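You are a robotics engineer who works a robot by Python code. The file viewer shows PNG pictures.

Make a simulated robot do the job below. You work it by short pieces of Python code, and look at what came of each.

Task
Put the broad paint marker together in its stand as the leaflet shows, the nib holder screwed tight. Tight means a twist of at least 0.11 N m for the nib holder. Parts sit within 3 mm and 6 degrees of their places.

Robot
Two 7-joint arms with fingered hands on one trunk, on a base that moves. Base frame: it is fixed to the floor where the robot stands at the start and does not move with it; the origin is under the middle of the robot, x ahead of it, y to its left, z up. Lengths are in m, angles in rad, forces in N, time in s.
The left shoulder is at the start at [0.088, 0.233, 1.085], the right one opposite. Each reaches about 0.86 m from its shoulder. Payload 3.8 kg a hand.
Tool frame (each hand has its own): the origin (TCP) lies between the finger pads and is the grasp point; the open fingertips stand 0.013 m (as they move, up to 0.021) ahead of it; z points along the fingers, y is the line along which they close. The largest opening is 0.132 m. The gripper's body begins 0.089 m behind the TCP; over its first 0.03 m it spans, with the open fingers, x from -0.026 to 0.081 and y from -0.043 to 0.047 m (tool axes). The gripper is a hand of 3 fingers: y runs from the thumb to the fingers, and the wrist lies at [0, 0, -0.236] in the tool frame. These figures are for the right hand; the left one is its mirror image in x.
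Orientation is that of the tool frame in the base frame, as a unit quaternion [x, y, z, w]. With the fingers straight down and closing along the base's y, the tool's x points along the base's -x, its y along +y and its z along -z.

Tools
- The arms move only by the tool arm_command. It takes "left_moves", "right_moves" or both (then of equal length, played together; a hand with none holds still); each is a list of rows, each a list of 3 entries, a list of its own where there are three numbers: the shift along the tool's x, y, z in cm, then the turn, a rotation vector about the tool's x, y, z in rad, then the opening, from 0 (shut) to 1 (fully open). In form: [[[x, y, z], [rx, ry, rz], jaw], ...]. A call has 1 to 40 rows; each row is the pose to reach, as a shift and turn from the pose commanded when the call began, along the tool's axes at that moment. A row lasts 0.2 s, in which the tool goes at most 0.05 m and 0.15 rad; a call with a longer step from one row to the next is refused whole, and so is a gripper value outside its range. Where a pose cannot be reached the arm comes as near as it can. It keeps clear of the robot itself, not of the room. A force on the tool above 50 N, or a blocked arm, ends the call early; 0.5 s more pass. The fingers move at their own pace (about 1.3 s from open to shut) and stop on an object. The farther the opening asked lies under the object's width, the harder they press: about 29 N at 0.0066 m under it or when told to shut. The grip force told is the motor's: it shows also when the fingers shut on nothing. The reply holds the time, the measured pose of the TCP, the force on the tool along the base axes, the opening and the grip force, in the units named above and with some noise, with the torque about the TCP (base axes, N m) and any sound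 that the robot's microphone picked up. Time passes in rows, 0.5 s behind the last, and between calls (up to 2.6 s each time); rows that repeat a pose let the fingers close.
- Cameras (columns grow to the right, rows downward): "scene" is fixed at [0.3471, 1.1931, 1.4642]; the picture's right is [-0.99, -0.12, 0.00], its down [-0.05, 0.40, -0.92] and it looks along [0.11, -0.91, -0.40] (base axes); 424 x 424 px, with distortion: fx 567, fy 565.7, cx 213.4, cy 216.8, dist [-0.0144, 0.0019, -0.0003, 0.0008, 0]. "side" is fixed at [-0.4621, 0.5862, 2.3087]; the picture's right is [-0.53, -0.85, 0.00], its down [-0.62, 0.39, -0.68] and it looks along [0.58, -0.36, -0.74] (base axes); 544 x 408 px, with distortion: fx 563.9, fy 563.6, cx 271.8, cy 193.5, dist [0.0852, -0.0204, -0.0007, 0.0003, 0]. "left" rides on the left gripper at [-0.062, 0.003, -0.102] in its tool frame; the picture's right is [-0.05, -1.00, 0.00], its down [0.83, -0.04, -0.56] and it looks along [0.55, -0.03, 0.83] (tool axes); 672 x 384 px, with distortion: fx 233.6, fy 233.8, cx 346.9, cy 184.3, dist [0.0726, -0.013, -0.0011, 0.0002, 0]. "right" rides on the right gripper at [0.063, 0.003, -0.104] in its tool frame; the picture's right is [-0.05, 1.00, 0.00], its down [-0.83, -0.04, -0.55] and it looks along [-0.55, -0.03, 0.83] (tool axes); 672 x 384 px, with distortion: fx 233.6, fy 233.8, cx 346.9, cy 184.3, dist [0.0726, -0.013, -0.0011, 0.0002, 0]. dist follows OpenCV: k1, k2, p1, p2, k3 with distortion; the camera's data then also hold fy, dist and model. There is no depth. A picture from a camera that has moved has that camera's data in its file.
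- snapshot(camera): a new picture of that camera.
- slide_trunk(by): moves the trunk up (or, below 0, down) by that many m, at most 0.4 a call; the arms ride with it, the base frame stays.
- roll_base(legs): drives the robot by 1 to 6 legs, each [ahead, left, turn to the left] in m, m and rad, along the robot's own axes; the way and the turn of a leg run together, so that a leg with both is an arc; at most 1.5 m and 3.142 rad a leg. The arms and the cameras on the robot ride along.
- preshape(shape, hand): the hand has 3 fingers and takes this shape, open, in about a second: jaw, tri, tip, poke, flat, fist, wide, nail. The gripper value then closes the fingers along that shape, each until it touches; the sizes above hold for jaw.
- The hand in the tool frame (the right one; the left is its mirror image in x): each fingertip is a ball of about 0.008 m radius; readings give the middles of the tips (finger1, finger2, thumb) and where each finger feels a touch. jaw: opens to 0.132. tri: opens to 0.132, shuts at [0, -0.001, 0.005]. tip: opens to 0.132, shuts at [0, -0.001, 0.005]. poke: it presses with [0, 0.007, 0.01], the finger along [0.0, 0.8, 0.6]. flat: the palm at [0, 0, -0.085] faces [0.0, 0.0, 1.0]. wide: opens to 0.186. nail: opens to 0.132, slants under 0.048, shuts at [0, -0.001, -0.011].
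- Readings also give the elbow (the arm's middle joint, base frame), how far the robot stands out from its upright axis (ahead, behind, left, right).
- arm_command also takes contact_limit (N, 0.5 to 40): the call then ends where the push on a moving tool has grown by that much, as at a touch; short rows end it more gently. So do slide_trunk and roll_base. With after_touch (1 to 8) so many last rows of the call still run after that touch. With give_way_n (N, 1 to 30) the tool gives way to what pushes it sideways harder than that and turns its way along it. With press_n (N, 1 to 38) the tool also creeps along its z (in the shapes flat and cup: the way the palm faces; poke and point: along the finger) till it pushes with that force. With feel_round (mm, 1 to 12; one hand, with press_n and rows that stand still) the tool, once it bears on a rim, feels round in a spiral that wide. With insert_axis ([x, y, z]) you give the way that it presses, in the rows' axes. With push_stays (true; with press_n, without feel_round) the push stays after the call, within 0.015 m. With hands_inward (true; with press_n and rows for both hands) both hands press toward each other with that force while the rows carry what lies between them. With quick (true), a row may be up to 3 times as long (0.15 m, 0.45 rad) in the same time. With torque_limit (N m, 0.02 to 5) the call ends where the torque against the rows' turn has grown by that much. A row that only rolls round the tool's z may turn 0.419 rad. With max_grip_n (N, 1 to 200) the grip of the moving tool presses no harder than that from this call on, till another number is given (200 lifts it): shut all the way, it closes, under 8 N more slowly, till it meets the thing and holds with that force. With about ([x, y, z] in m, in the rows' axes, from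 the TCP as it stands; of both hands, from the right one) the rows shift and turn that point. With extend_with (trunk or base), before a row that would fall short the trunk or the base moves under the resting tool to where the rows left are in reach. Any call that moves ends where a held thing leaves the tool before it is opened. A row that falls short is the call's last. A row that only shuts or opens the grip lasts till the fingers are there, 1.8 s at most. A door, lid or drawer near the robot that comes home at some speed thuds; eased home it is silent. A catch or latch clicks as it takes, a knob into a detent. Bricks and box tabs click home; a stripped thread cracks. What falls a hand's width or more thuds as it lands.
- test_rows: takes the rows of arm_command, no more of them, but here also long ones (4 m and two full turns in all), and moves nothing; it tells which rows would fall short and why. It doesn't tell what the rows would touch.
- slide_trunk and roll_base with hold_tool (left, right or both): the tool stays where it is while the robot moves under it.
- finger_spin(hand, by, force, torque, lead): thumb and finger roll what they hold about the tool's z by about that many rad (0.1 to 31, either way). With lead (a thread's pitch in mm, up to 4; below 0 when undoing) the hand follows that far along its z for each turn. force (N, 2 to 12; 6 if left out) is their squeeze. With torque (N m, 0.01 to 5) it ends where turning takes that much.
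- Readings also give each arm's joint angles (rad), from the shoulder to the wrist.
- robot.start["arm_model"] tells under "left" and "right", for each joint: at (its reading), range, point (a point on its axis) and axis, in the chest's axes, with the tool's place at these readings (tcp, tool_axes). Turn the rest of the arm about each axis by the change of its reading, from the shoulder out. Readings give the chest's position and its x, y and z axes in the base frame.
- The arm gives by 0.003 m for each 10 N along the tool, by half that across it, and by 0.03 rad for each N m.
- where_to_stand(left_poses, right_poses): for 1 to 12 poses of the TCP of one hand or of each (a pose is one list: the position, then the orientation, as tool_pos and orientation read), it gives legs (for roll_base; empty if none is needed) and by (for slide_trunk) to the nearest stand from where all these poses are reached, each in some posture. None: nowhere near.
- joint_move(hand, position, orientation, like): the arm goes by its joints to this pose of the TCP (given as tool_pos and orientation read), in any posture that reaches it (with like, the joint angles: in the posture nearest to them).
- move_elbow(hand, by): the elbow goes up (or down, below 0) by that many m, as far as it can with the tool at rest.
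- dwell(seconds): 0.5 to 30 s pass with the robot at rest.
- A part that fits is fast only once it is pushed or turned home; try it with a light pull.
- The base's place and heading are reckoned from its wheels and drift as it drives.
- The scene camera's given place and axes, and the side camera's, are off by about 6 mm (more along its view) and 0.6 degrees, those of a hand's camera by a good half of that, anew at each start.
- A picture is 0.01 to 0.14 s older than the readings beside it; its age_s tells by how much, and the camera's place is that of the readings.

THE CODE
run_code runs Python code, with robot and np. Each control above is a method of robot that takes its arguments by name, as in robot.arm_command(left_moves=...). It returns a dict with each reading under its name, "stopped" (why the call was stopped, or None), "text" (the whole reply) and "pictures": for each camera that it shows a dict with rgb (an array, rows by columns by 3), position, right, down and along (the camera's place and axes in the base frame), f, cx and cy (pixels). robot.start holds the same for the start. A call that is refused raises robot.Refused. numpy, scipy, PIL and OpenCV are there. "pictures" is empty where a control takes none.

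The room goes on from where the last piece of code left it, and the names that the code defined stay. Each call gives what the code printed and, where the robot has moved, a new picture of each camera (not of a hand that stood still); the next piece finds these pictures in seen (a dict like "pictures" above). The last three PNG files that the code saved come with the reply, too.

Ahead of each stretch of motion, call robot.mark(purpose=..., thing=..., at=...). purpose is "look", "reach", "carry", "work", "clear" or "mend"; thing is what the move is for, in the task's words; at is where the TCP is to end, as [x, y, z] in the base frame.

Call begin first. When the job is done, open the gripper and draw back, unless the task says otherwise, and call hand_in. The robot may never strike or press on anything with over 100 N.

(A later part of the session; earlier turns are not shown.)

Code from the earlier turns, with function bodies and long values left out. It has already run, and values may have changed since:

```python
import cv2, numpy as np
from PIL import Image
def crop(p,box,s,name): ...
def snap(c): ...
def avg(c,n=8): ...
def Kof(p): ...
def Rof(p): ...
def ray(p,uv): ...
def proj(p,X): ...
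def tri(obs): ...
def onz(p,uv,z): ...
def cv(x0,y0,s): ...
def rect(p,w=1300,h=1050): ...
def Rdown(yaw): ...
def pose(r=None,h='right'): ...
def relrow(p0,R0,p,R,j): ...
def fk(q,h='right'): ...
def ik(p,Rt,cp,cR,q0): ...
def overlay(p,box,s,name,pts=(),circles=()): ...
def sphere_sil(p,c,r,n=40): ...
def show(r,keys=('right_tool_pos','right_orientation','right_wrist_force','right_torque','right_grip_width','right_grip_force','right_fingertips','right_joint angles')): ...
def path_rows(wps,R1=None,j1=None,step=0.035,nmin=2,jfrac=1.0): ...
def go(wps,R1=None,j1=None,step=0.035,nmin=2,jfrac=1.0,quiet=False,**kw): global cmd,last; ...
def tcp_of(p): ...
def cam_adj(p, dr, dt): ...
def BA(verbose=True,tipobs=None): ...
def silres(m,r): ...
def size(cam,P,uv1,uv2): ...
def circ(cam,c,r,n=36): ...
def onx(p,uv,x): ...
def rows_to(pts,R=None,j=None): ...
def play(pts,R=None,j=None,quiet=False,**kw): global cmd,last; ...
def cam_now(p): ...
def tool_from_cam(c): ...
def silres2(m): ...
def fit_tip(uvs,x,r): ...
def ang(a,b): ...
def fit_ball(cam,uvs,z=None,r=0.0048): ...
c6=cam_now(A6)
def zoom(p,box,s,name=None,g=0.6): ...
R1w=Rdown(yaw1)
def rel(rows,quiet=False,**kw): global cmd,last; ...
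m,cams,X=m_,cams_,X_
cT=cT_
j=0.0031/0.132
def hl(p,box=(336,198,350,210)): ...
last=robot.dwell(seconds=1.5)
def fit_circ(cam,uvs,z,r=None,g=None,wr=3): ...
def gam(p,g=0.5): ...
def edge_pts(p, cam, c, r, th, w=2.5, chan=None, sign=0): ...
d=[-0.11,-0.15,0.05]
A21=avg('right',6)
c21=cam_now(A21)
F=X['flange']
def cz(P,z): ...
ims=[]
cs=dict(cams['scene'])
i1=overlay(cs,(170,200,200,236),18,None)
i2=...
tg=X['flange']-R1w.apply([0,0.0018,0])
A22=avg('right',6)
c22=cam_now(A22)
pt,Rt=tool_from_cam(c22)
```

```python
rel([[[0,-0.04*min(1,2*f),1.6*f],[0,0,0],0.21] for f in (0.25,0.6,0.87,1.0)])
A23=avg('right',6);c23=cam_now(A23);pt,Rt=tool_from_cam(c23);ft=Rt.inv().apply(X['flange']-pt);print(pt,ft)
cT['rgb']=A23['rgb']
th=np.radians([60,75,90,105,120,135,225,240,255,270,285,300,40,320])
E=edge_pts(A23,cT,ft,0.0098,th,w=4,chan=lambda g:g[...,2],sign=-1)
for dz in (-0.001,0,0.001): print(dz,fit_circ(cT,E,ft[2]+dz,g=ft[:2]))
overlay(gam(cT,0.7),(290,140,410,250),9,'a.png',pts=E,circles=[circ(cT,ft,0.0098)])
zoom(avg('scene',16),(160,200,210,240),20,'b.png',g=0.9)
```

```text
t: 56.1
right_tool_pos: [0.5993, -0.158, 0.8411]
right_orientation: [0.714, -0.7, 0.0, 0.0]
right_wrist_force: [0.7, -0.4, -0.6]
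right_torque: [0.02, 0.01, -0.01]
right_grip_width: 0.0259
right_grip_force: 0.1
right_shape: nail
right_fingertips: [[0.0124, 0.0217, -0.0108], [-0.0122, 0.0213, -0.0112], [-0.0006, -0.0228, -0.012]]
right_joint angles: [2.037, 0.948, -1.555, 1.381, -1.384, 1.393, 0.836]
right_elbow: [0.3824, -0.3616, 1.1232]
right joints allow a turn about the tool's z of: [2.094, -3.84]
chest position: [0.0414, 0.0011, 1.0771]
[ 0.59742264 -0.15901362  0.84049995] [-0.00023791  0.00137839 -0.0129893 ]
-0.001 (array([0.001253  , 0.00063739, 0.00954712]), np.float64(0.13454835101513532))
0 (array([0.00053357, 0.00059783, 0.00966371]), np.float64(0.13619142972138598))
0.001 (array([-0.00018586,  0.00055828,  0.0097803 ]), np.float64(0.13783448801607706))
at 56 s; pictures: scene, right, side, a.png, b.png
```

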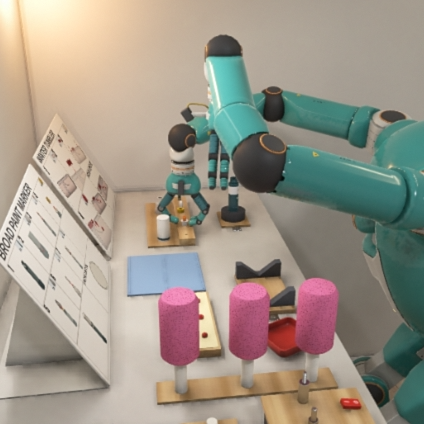

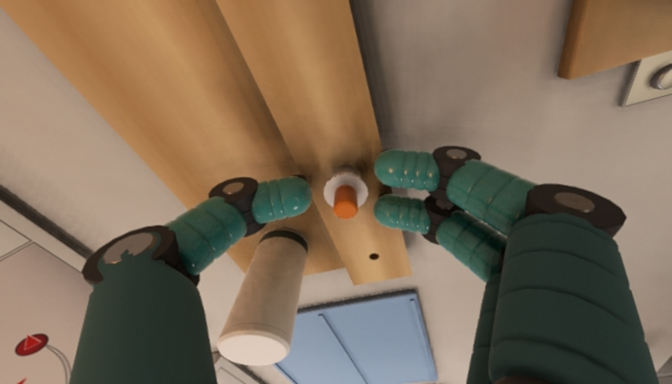

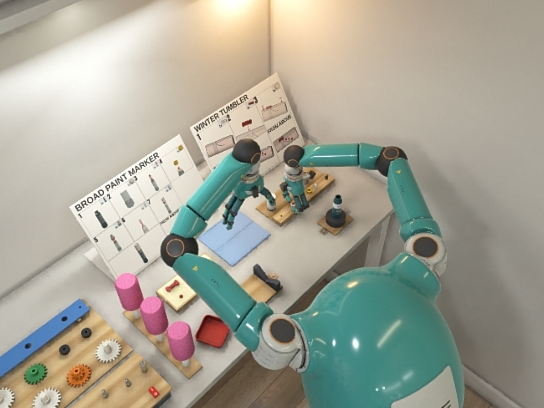

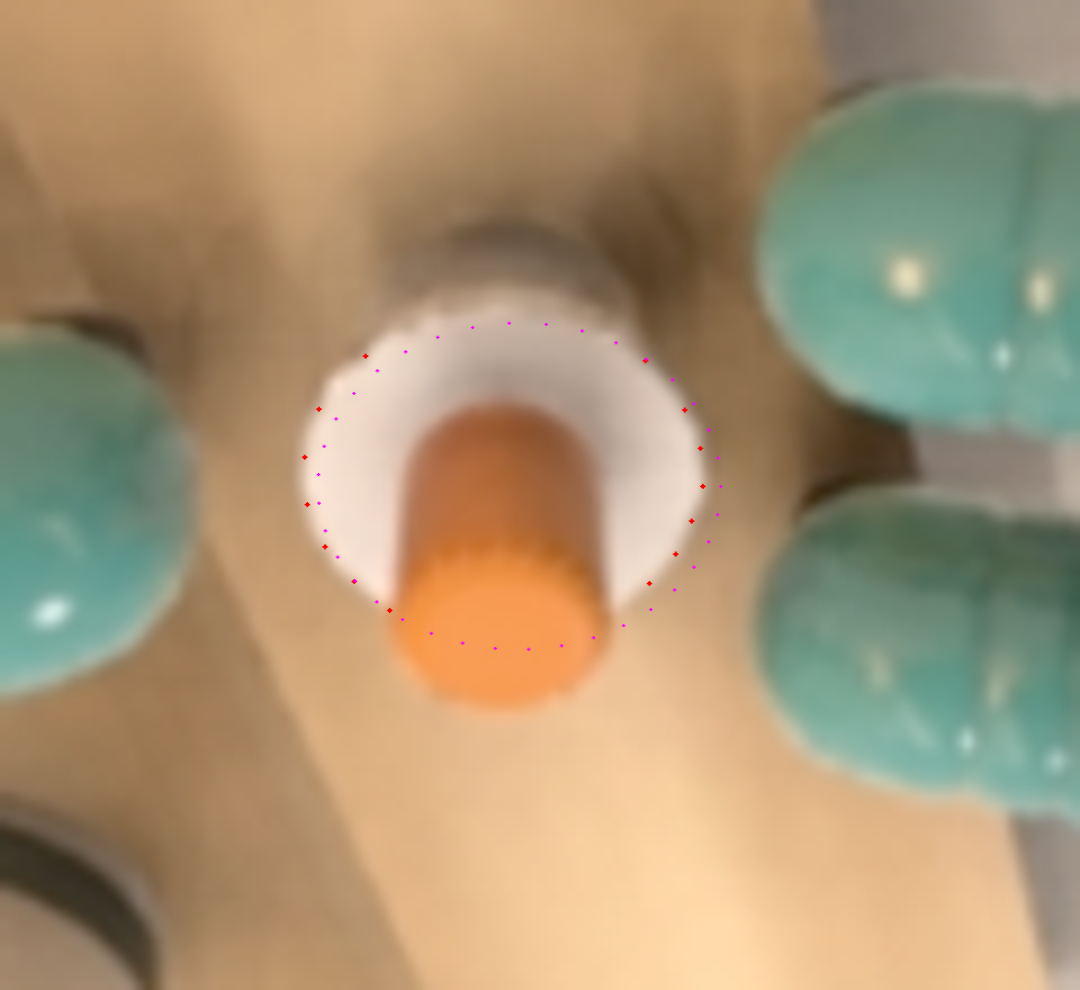

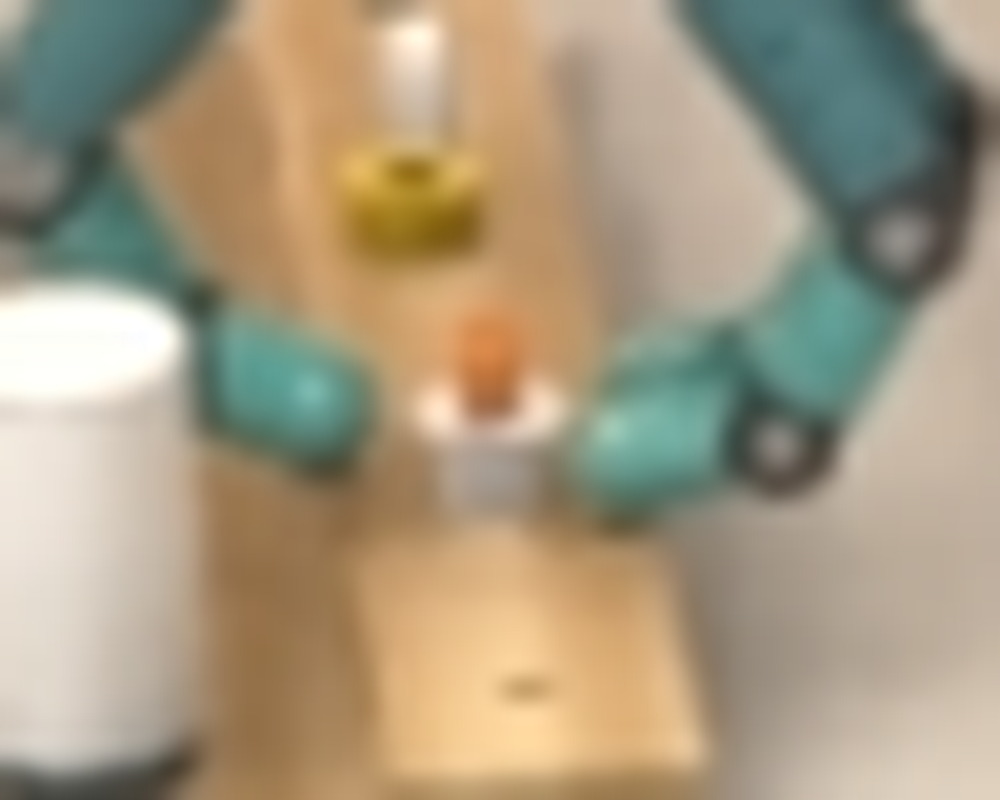

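```python
d=[0.02,-0.08,0]
jv=0.0105/0.132
rel([[d,[0,0,0],0.21]]+[[d,[0,0,0],jv]]*4,max_grip_n=4)
A24=avg('right',6);c24=cam_now(A24);pt,Rt=tool_from_cam(c24);ft=Rt.inv().apply(X['flange']-pt);print(pt,ft)
zoom(A24,(290,140,410,250),9,'a.png',g=0.7)
zoom(avg('scene',16),(160,200,210,240),20,'b.png',g=0.9)
```

```text
t: 57.8
right_tool_pos: [0.5996, -0.1581, 0.8406]
right_orientation: [0.714, -0.7, 0.0, 0.0]
right_wrist_force: [-0.1, 0.4, -0.9]
right_mean force: [-0.08, -0.18, 0.05]
right_torque: [0.02, 0.0, -0.02]
right_grip_width: 0.0133
right_grip_force: 3.0
right_shape: nail
right_fingertips: [[0.0117, 0.0141, -0.0117], [-0.0121, 0.0138, -0.0105], [0.0001, -0.0158, -0.0116]]
right_touch: [[0.0058, 0.0087, -0.0113], [-0.0077, 0.0087, -0.0105], [-0.0003, -0.0077, -0.0121]]
right_joint angles: [2.035, 0.944, -1.555, 1.375, -1.384, 1.393, 0.833]
right_elbow: [0.3844, -0.3583, 1.1241]
right joints allow a turn about the tool's z of: [2.094, -3.84]
chest position: [0.0413, 0.0011, 1.0771]
[ 0.59744073 -0.15857571  0.84094415] [ 0.00017392  0.00143072 -0.01254334]
at 58 s; pictures: scene, right, side, a.png, b.png
```

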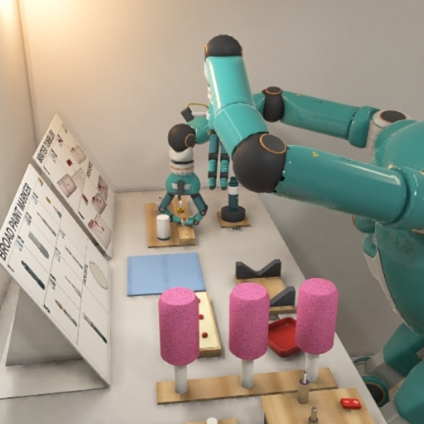

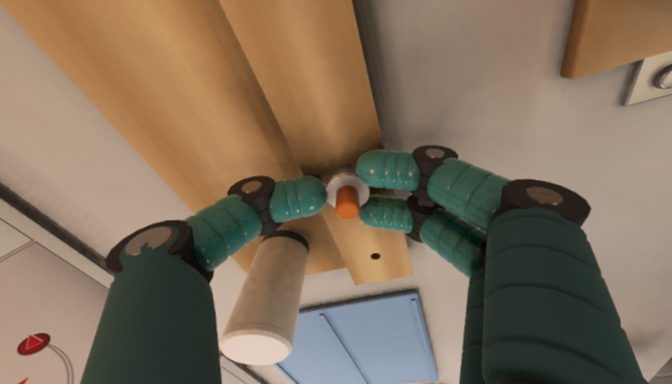

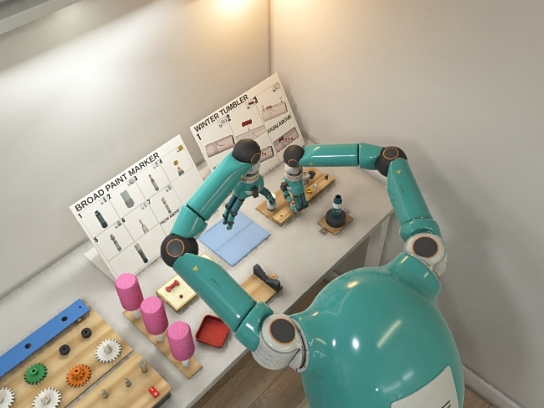

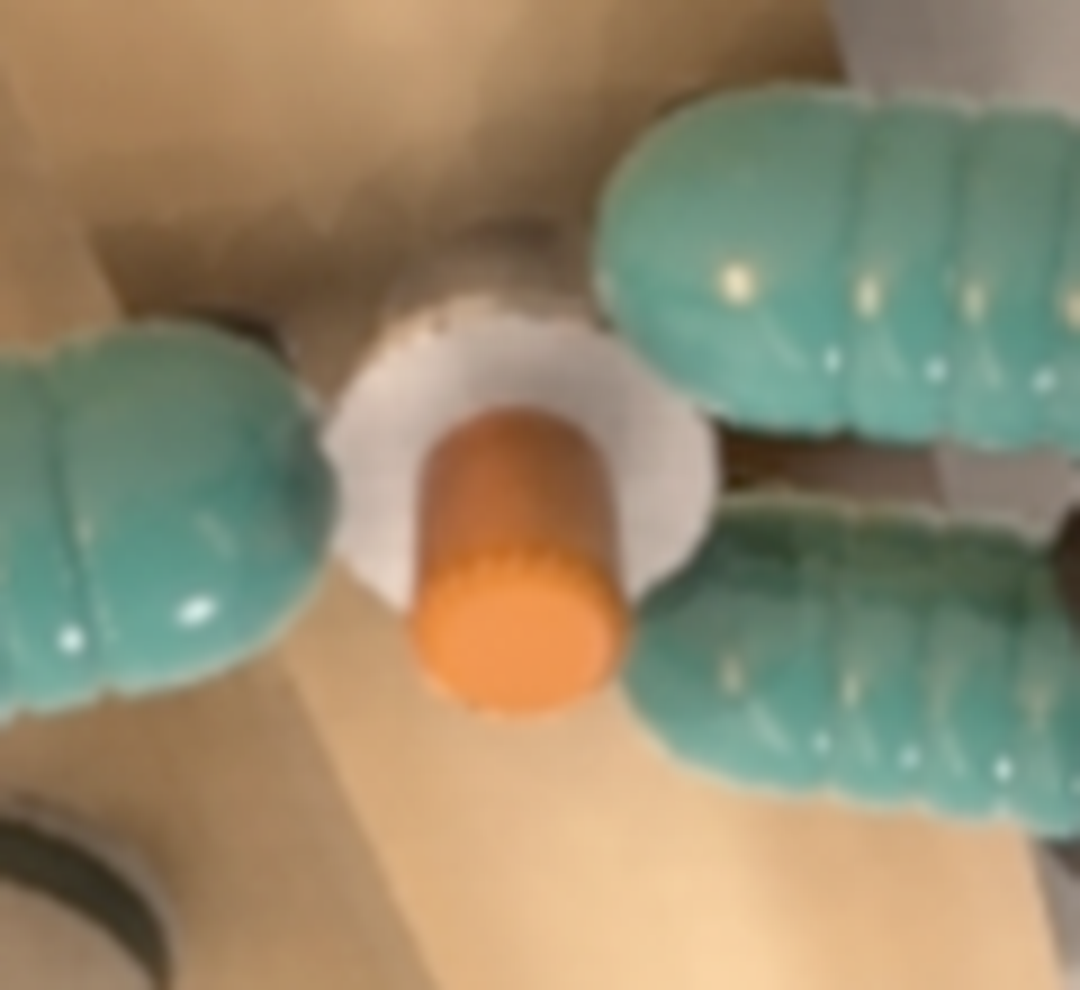

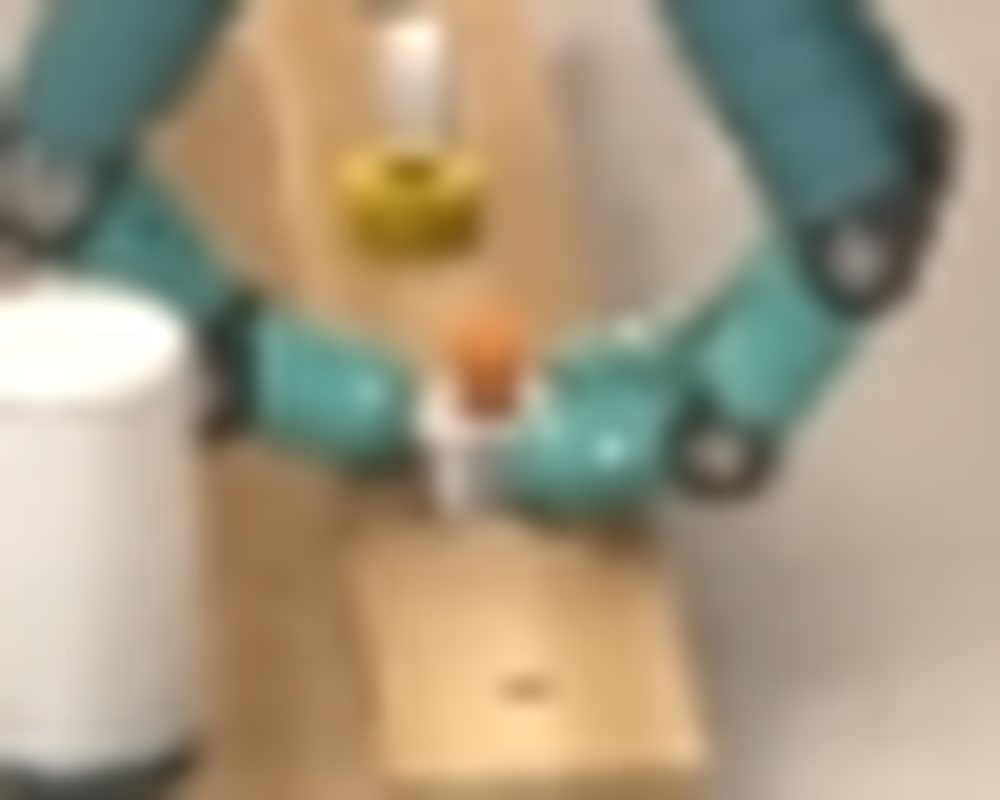

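```python
robot.mark(purpose='carry',thing='valve',at=[0.4788,-0.2527,0.936])
rel([[[0,0,-d/10],[0,0,0],jv] for d in (2,6,12,20,29,36,40)])
A25=avg('right',6);c25=cam_now(A25);pt,Rt=tool_from_cam(c25);print(pt)
zoom(A25,(290,120,410,240),9,'a.png',g=0.7)
sc25=avg('scene',16)
zoom(sc25,(160,188,210,238),20,'b.png',g=0.9)
```

```text
t: 59.6
right_tool_pos: [0.5981, -0.1573, 0.8804]
right_orientation: [0.713, -0.701, 0.0, 0.0]
right_wrist_force: [-0.3, 1.0, 0.6]
right_torque: [0.02, -0.01, -0.01]
right_grip_width: 0.0116
right_grip_force: 3.8
right_shape: nail
right_fingertips: [[0.0116, 0.0126, -0.0114], [-0.012, 0.0128, -0.0114], [-0.0003, -0.0154, -0.0118]]
right_touch: [[0.0066, 0.0092, -0.0106], [-0.0072, 0.0082, -0.0115], [-0.0002, -0.0082, -0.0117]]
right_joint angles: [2.091, 0.962, -1.529, 1.372, -1.351, 1.463, 0.827]
right_elbow: [0.3809, -0.3615, 1.1432]
right joints allow a turn about the tool's z of: [2.269, -3.84]
chest position: [0.0414, 0.0011, 1.0771]
[ 0.59718338 -0.15910774  0.88086399]
at 60 s; pictures: scene, right, side, a.png, b.png
```

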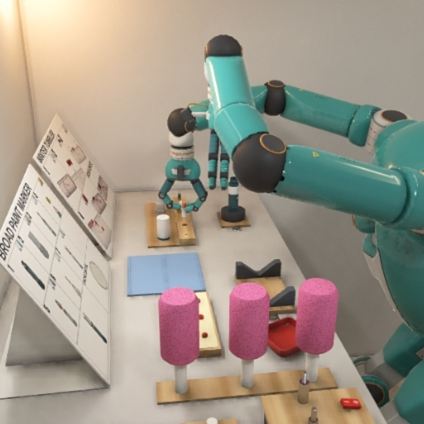

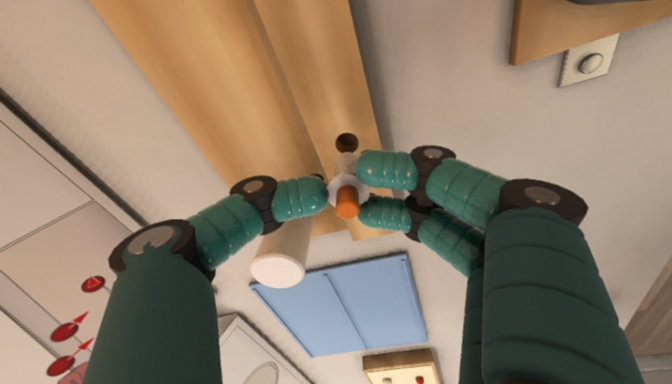

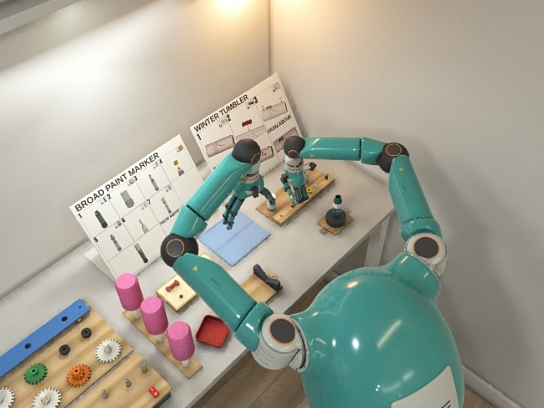

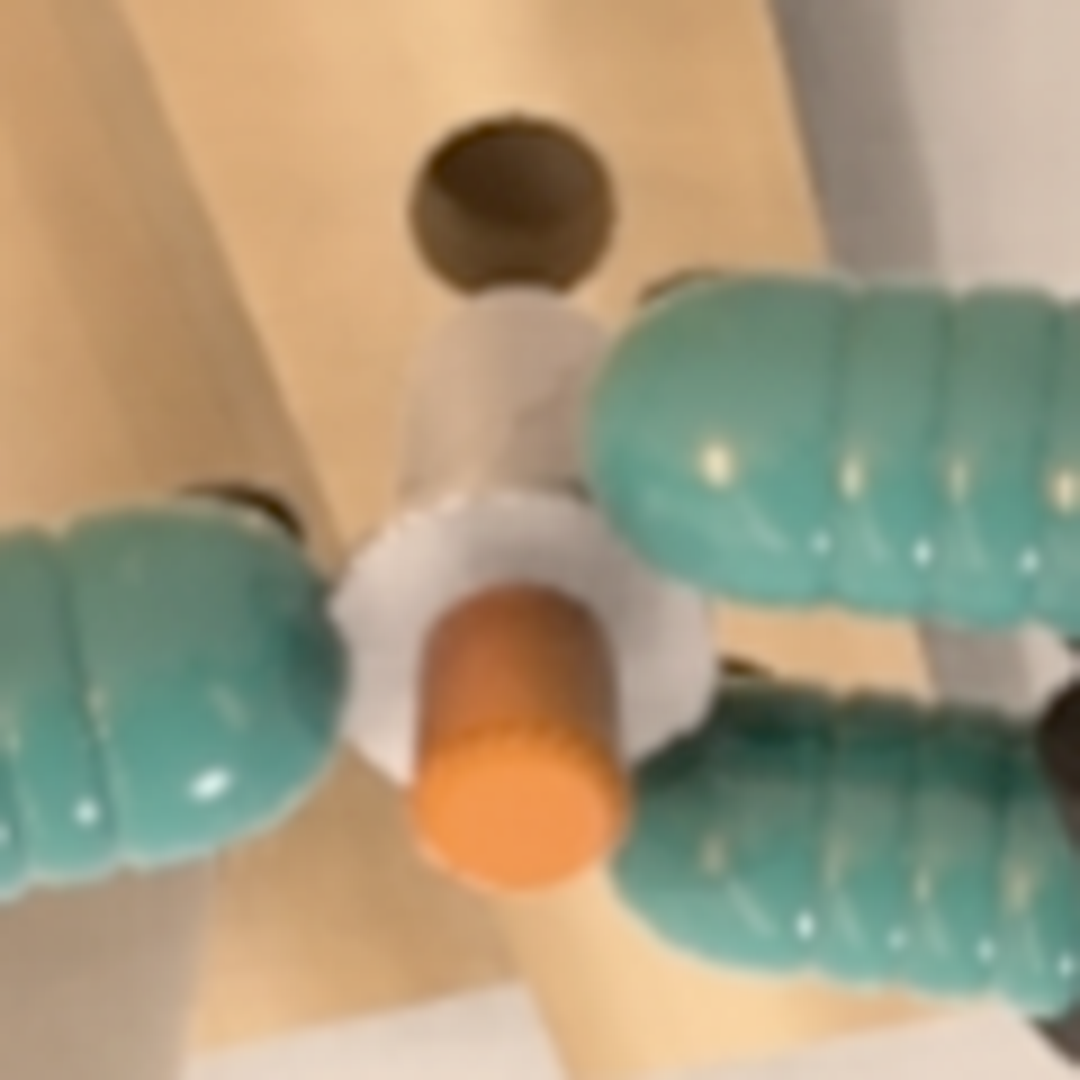

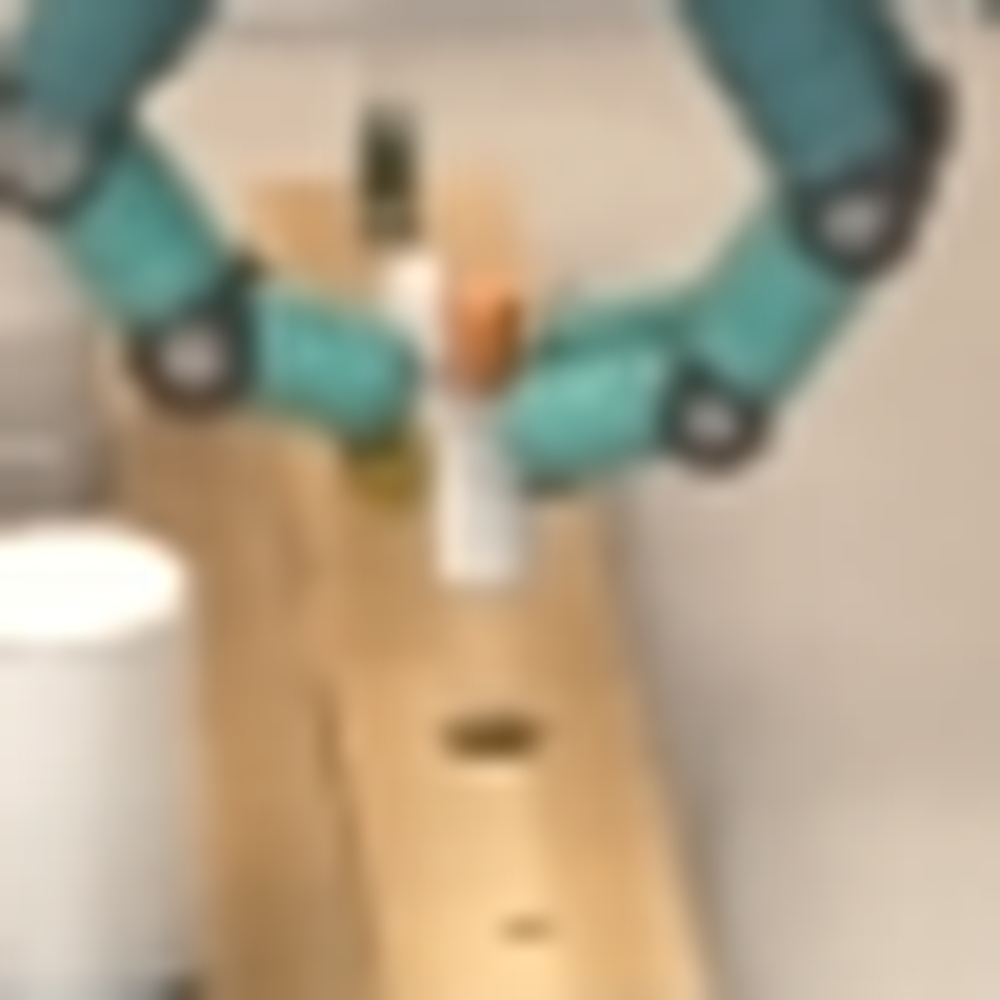

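```python
a=cv(290,120,9);cT['rgb']=A25['rgb']
top=[a(413,800),a(430,850),a(470,881),a(520,891),a(575,879),a(612,850),a(627,800)]
base=[a(421,670),a(440,620),a(480,592),a(520,585),a(565,594),a(600,625),a(615,670)]
bot=[a(409,395),a(425,345),a(465,303),a(520,284),a(570,297),a(605,325)]
fl=[a(330,603),a(360,555),a(410,518),a(715,650),a(700,720),a(660,762),a(355,745),a(400,778)]
print('top',fit_circ(cT,top,-0.0235)[0].round(4),'base',fit_circ(cT,base,-0.012)[0].round(4),'fl',fit_circ(cT,fl,-0.0118)[0].round(4))
for z in (0.0135,0.0145,0.0155,0.0165): print(z,fit_circ(cT,bot,z,g=[0,0.001])[0].round(4))
hole=[a(410,210),a(440,140),a(515,114),a(590,145),a(617,215),a(595,270),a(435,272)]
print('hole',fit_circ(c25,hole,0.8411)[0].round(4))
cs=dict(cams['scene']);cs['rgb']=sc25['rgb'];pt,Rt=tool_from_cam(c25)
overlay(cs,(170,195,200,230),24,'a.png',circles=[circ(cs,pt+Rt.apply([0,0.0013,z]),r,24) for z,r in ((-0.0235,0.0047),(-0.0118,0.0098),(0.0155,0.007))]+[circ(cs,cz(X['flange'],0.8411),0.0078,24)])
```

```text
top [0.     0.0014 0.0048] base [-0.0004  0.0013  0.0048] fl [-0.0002  0.0013  0.0097]
0.0135 [0.0013 0.0017 0.0065]
0.0145 [0.0007 0.0016 0.0065]
0.0155 [0.0002 0.0016 0.0066]
0.0165 [-0.0003  0.0016  0.0066]
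hole [ 0.596  -0.1598  0.0072]
at 60 s; pictures: a.png
```

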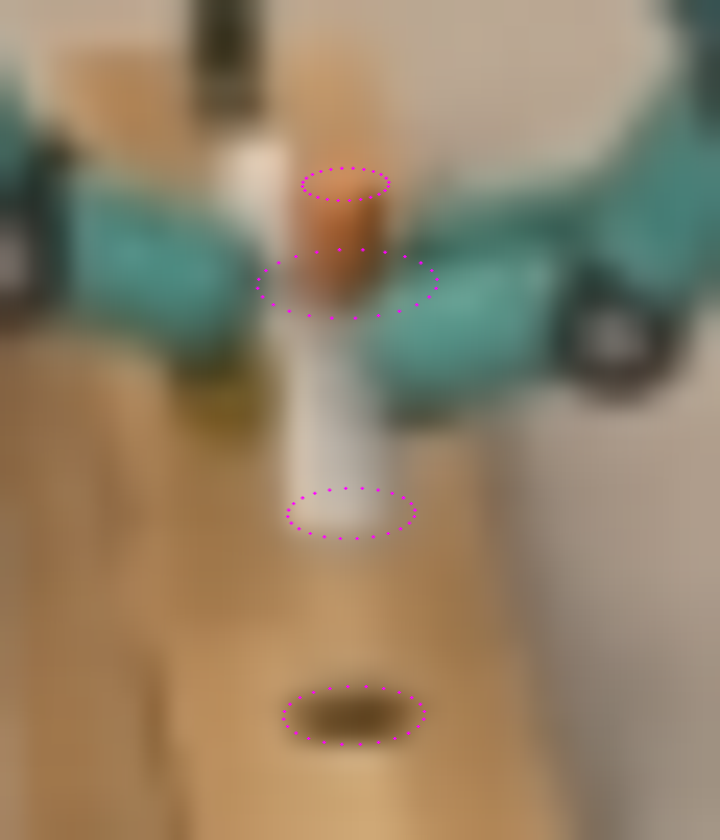

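```python
M0=np.array([0.4765,-0.2529,0.9458])
vb=np.array([0.0001,0.0016,0.0155])
tg=M0-R1w.apply(vb)+[0,0,0.006];print(tg)
go([[0.585,-0.168,0.93],[0.535,-0.208,0.976],[tg[0]+0.003,tg[1]+0.002,tg[2]+0.008],tg],step=0.03)
A26=avg('right',6);c26=cam_now(A26);pt,Rt=tool_from_cam(c26);mt=Rt.inv().apply(M0-pt);print(pt,mt)
cT['rgb']=A26['rgb']
overlay(gam(cT,0.5),(305,110,390,200),12,'a.png',circles=[circ(cT,mt,0.0101),circ(cT,mt+[0,0,0.0213],0.0138)])
zoom(avg('scene',12),(215,155,255,200),20,'b.png',g=0.8)
```

```text
[ 0.47809801 -0.25277209  0.9673    ]
t: 62.0
right_tool_pos: [0.4775, -0.2521, 0.9675]
right_orientation: [0.713, -0.701, 0.0, -0.002]
right_wrist_force: [-0.2, 0.2, 0.9]
right_torque: [-0.02, -0.03, -0.02]
right_grip_width: 0.0116
right_grip_force: 3.4
right_shape: nail
right_fingertips: [[0.0116, 0.0126, -0.0114], [-0.012, 0.0128, -0.0114], [-0.0003, -0.0154, -0.0118]]
right_touch: [[0.0069, 0.0087, -0.0106], [-0.0067, 0.0077, -0.0107], [0.0, -0.008, -0.0123]]
right_joint angles: [2.208, 1.452, -1.461, 1.908, -1.237, 1.592, 0.918]
right_elbow: [0.2767, -0.4717, 1.19]
right joints allow a turn about the tool's z of: [2.094, -3.84]
chest position: [0.0407, 0.0002, 1.0741]
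[ 0.47592152 -0.25207238  0.96698493] [ 0.00089895 -0.00051876  0.02118357]
at 62 s; pictures: scene, right, side, a.png, b.png
```

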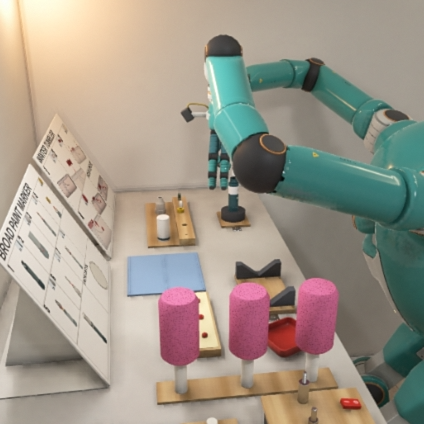

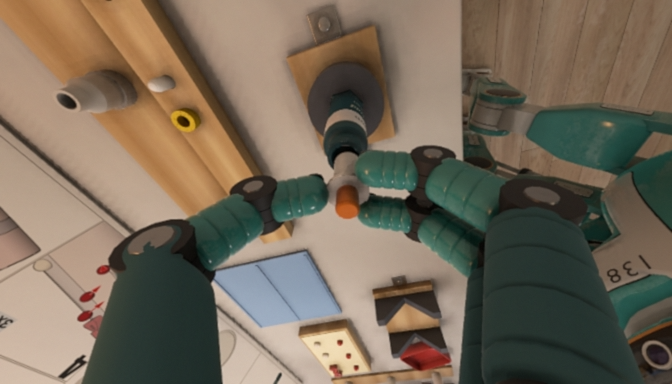

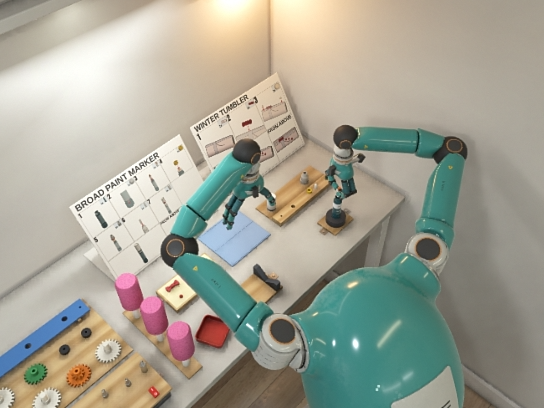

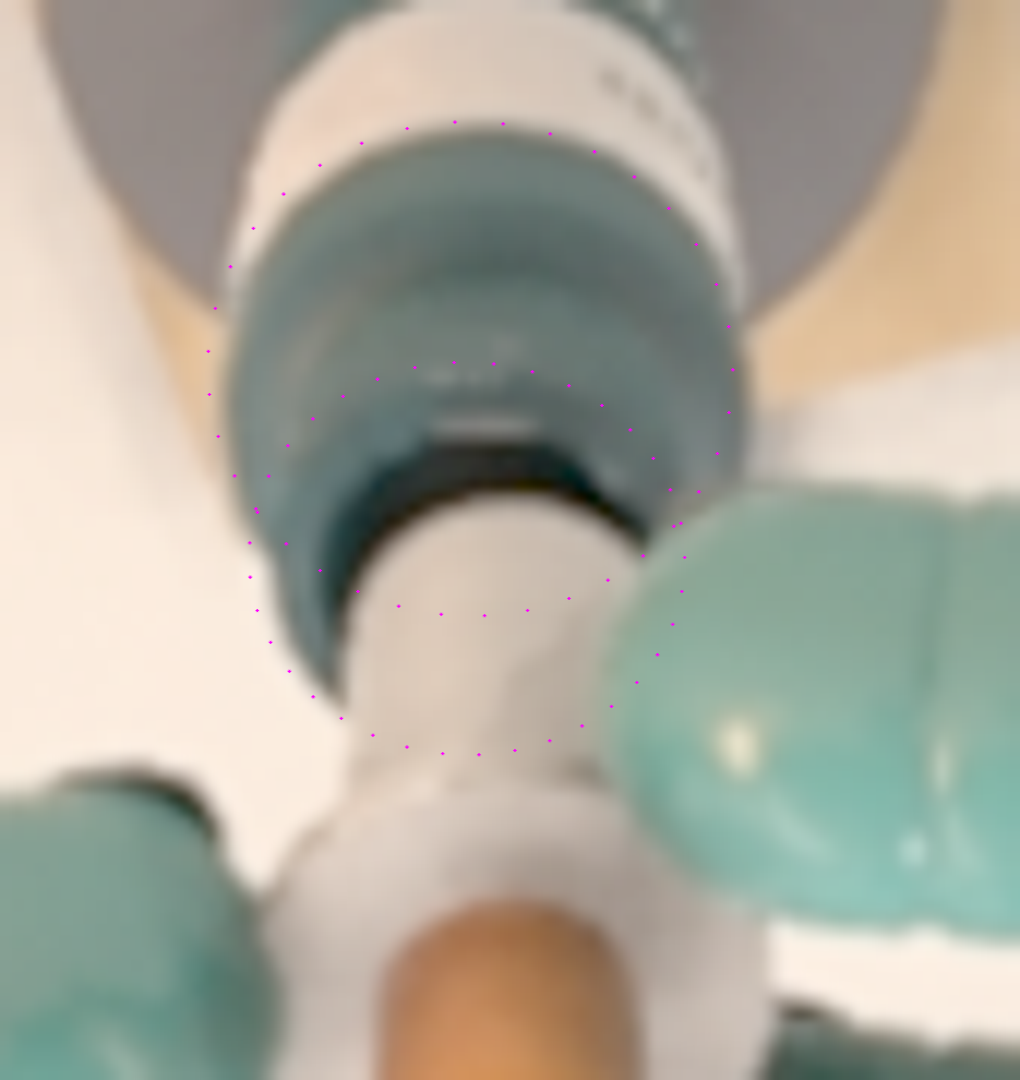

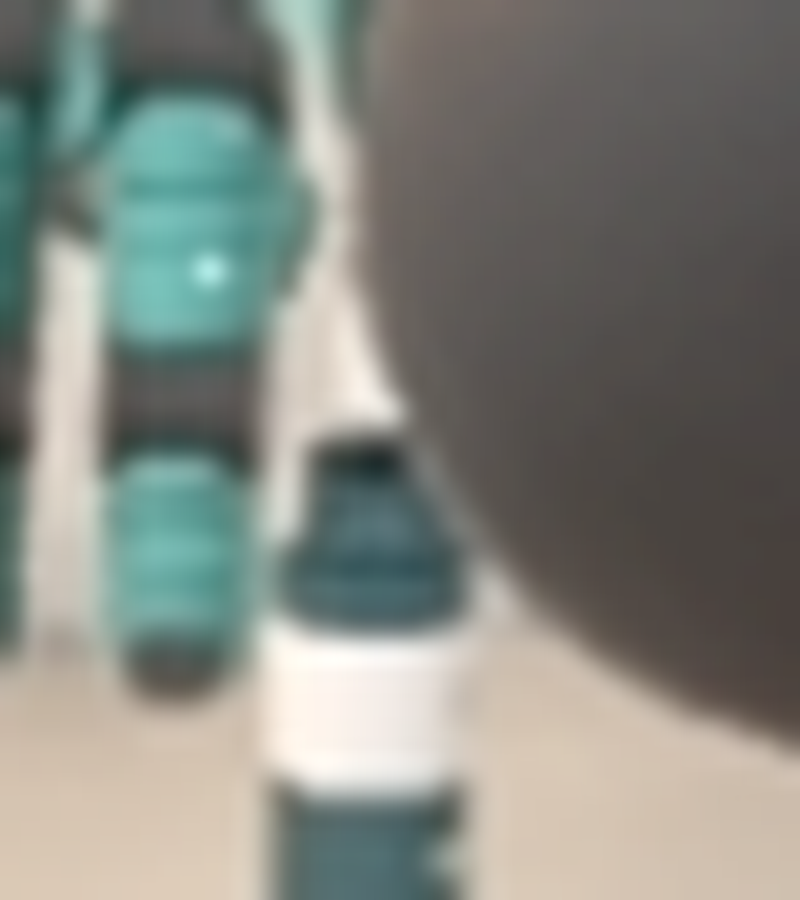

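```python
def band_fit(A,z_tcp=None,thr=(-70,71,10),show_=None):
    c=cam_now(A);pt,Rt=tool_from_cam(c)
    g=Rt.inv().apply(cz(M0,0.9245)-pt)
    if z_tcp is not None: g[2]=z_tcp-0.9245
    th=np.radians(np.arange(*thr))
    for w in (4,2):
        E=edge_pts(A,cT,g,0.0138,th,w=w,chan=lambda q:q[...,0],sign=1)
        v,e=fit_circ(cT,E,g[2],0.0138,g=g[:2]);g=np.r_[v[:2],g[2]]
    if show_:
        u0=proj(cT,g)[0];cc=dict(cT);cc['rgb']=A['rgb'];overlay(gam(cc),(int(u0[0])-40,int(u0[1])-40,int(u0[0])+40,int(u0[1])+50),12,show_,pts=E)
    return g.round(4),round(e,2)
g21,e=band_fit(A21);print('21 band',g21,e)
mt21=np.r_[g21[:2],g21[2]-0.0213]
E=edge_pts(A21,cT,mt21,0.0101,np.radians(np.arange(85,226,10)),w=3,chan=lambda q:q[...,0],sign=1)
print('21 mouth outer',fit_circ(cT,E,mt21[2],g=mt21[:2]))
b=cv(300,135,11)
print('21 mouth inner',fit_circ(cT,[b(450,450),b(380,463),b(320,510),b(290,590),b(320,668),b(390,710),b(460,720),b(540,700),b(600,650),b(615,590),b(580,505),b(520,465)],mt21[2]))
print('26',band_fit(A26,show_='a.png'))
a=cv(305,110,12)
print('foot',fit_circ(cT,[a(345,640),a(365,570),a(420,518),a(500,490),a(580,503),a(640,542)],0.0155,g=[0,0.001]))
```

```text
21 band [-0.0048 -0.0022  0.021 ] 1.08
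21 mouth outer (array([-0.00532367, -0.00210426,  0.01005117]), np.float64(0.09878163563222485))
21 mouth inner (array([-0.00548851, -0.00208594,  0.00737355]), np.float64(0.1325910130260191))
26 (array([0.0008, 0.0004, 0.0425]), np.float64(0.41))
foot (array([-0.0001883 ,  0.00155484,  0.007555  ]), np.float64(0.06871124308139957))
at 62 s; pictures: a.png
```

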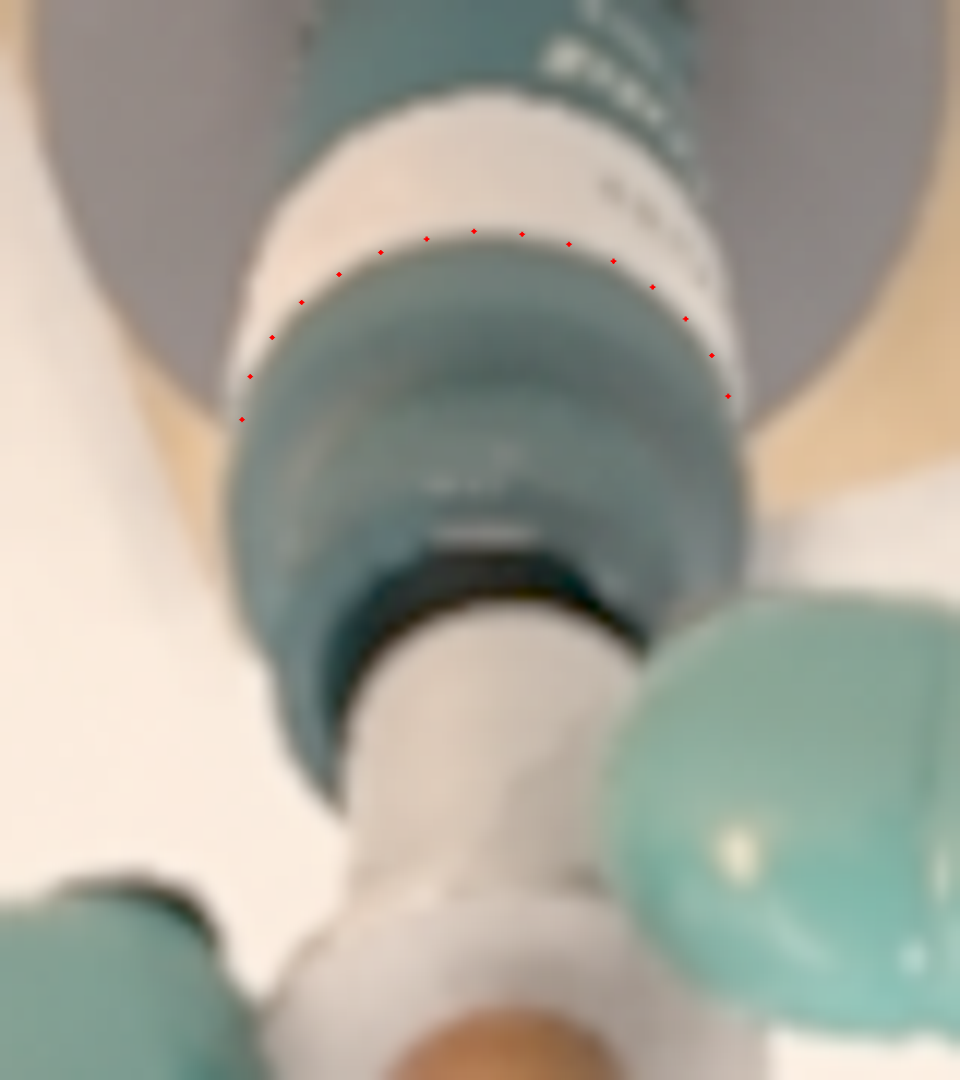

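```python
rel([[[0,-0.02,d],[0,0,0],jv] for d in (0.2,0.38,0.43)],quiet=True)
A27=avg('right',6);print(band_fit(A27,show_='a.png'),last['right_tool_pos'],last['right_wrist_force'])
```

```text
(array([0.0013, 0.0011, 0.038 ]), np.float64(0.36)) [0.4777, -0.2505, 0.962] [-0.3, 1.5, 0.2]
at 63 s; pictures: scene, right, side, a.png
```

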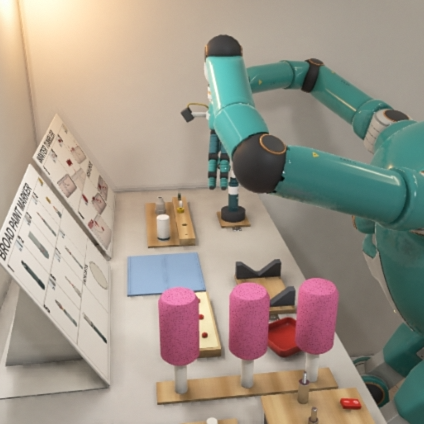

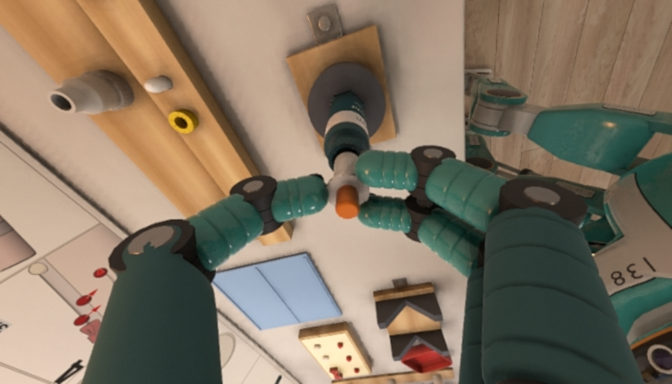

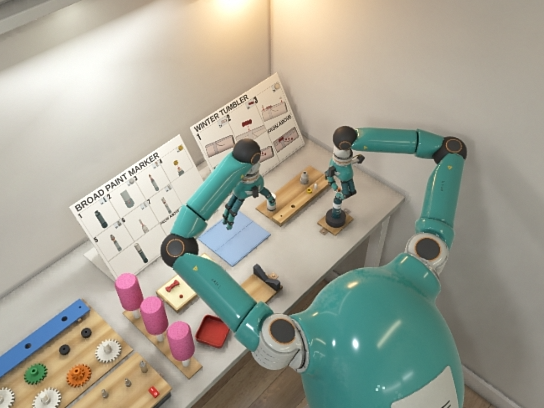

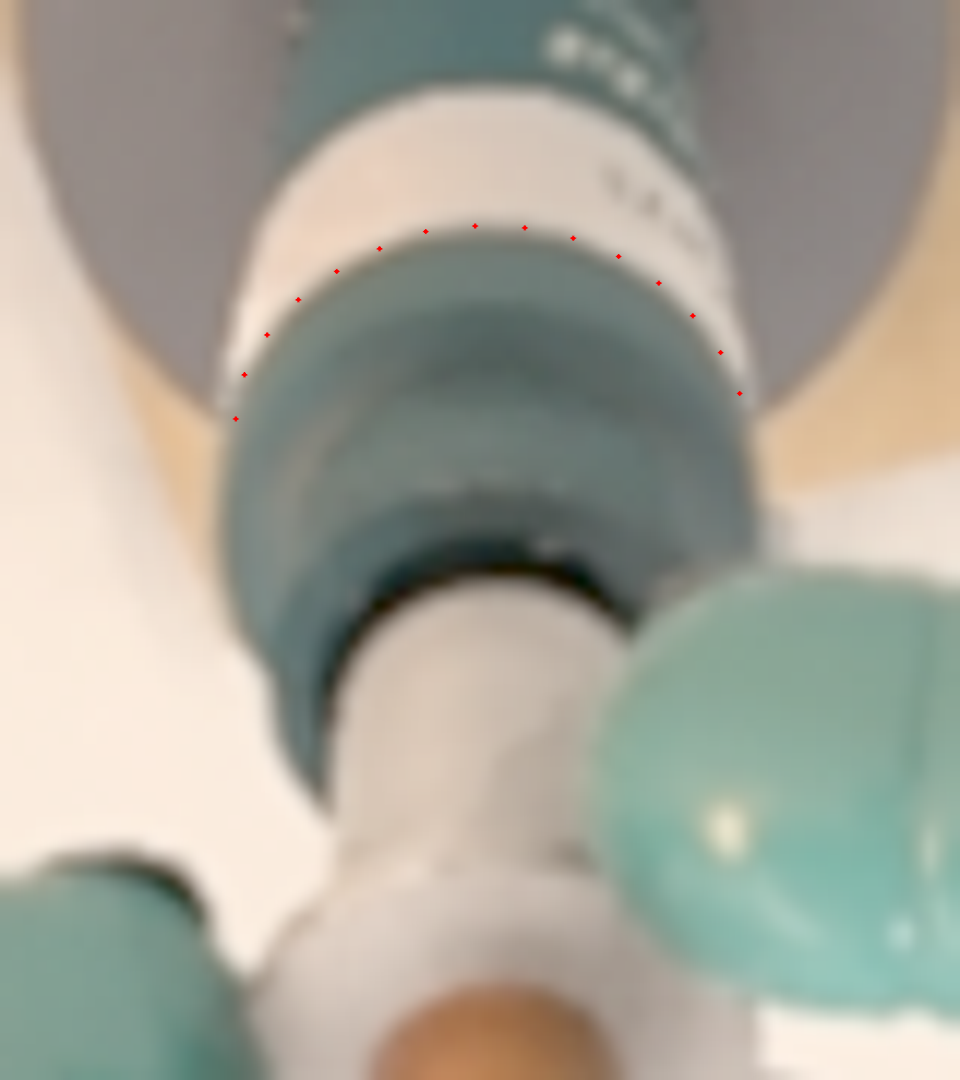

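```python
robot.mark(purpose='work',thing='valve',at=[0.478,-0.2528,0.936])
rel([[[0.04,-0.04,d/10],[0,0,0],jv] for d in (0.5,1.5,2.5,3.5,5,7,10,13,16,19,21.5,23.5,25)],contact_limit=2.5)
A28=avg('right',6);print(band_fit(A28))
zoom(A28,(295,130,400,240),10,'a.png',g=0.6)
zoom(avg('scene',12),(215,155,255,200),20,'b.png',g=0.8)
```

```text
STOPPED stopped in row 13 (right hand): the force on the tool changed by as much as was asked; the commanded pose now lies on the row's line, as far along as the tool got
t: 66.0
right_tool_pos: [0.4783, -0.2518, 0.9426]
right_orientation: [0.713, -0.701, 0.0, -0.001]
right_wrist_force: [-0.4, 0.2, 1.0]
right_torque: [0.01, 0.01, -0.01]
right_grip_width: 0.0118
right_grip_force: 3.9
right_shape: nail
right_fingertips: [[0.0116, 0.0126, -0.0114], [-0.012, 0.0128, -0.0114], [-0.0003, -0.0154, -0.0118]]
right_touch: [[0.0065, 0.0083, -0.0101], [-0.0068, 0.0082, -0.0096], [-0.0006, -0.0084, -0.0128]]
right_joint angles: [2.157, 1.45, -1.471, 1.929, -1.276, 1.543, 0.923]
right_elbow: [0.2786, -0.4766, 1.1791]
right joints allow a turn about the tool's z of: [2.094, -3.84]
chest position: [0.0406, 0.0003, 1.0741]
stopped in row 13 (right hand): the force on the tool changed by as much as was asked; the commanded pose now lies on the row's line, as far along as the tool got
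(array([0.0001, 0.0014, 0.0178]), np.float64(0.98))
at 71 s; pictures: scene, right, side, a.png, b.png
```

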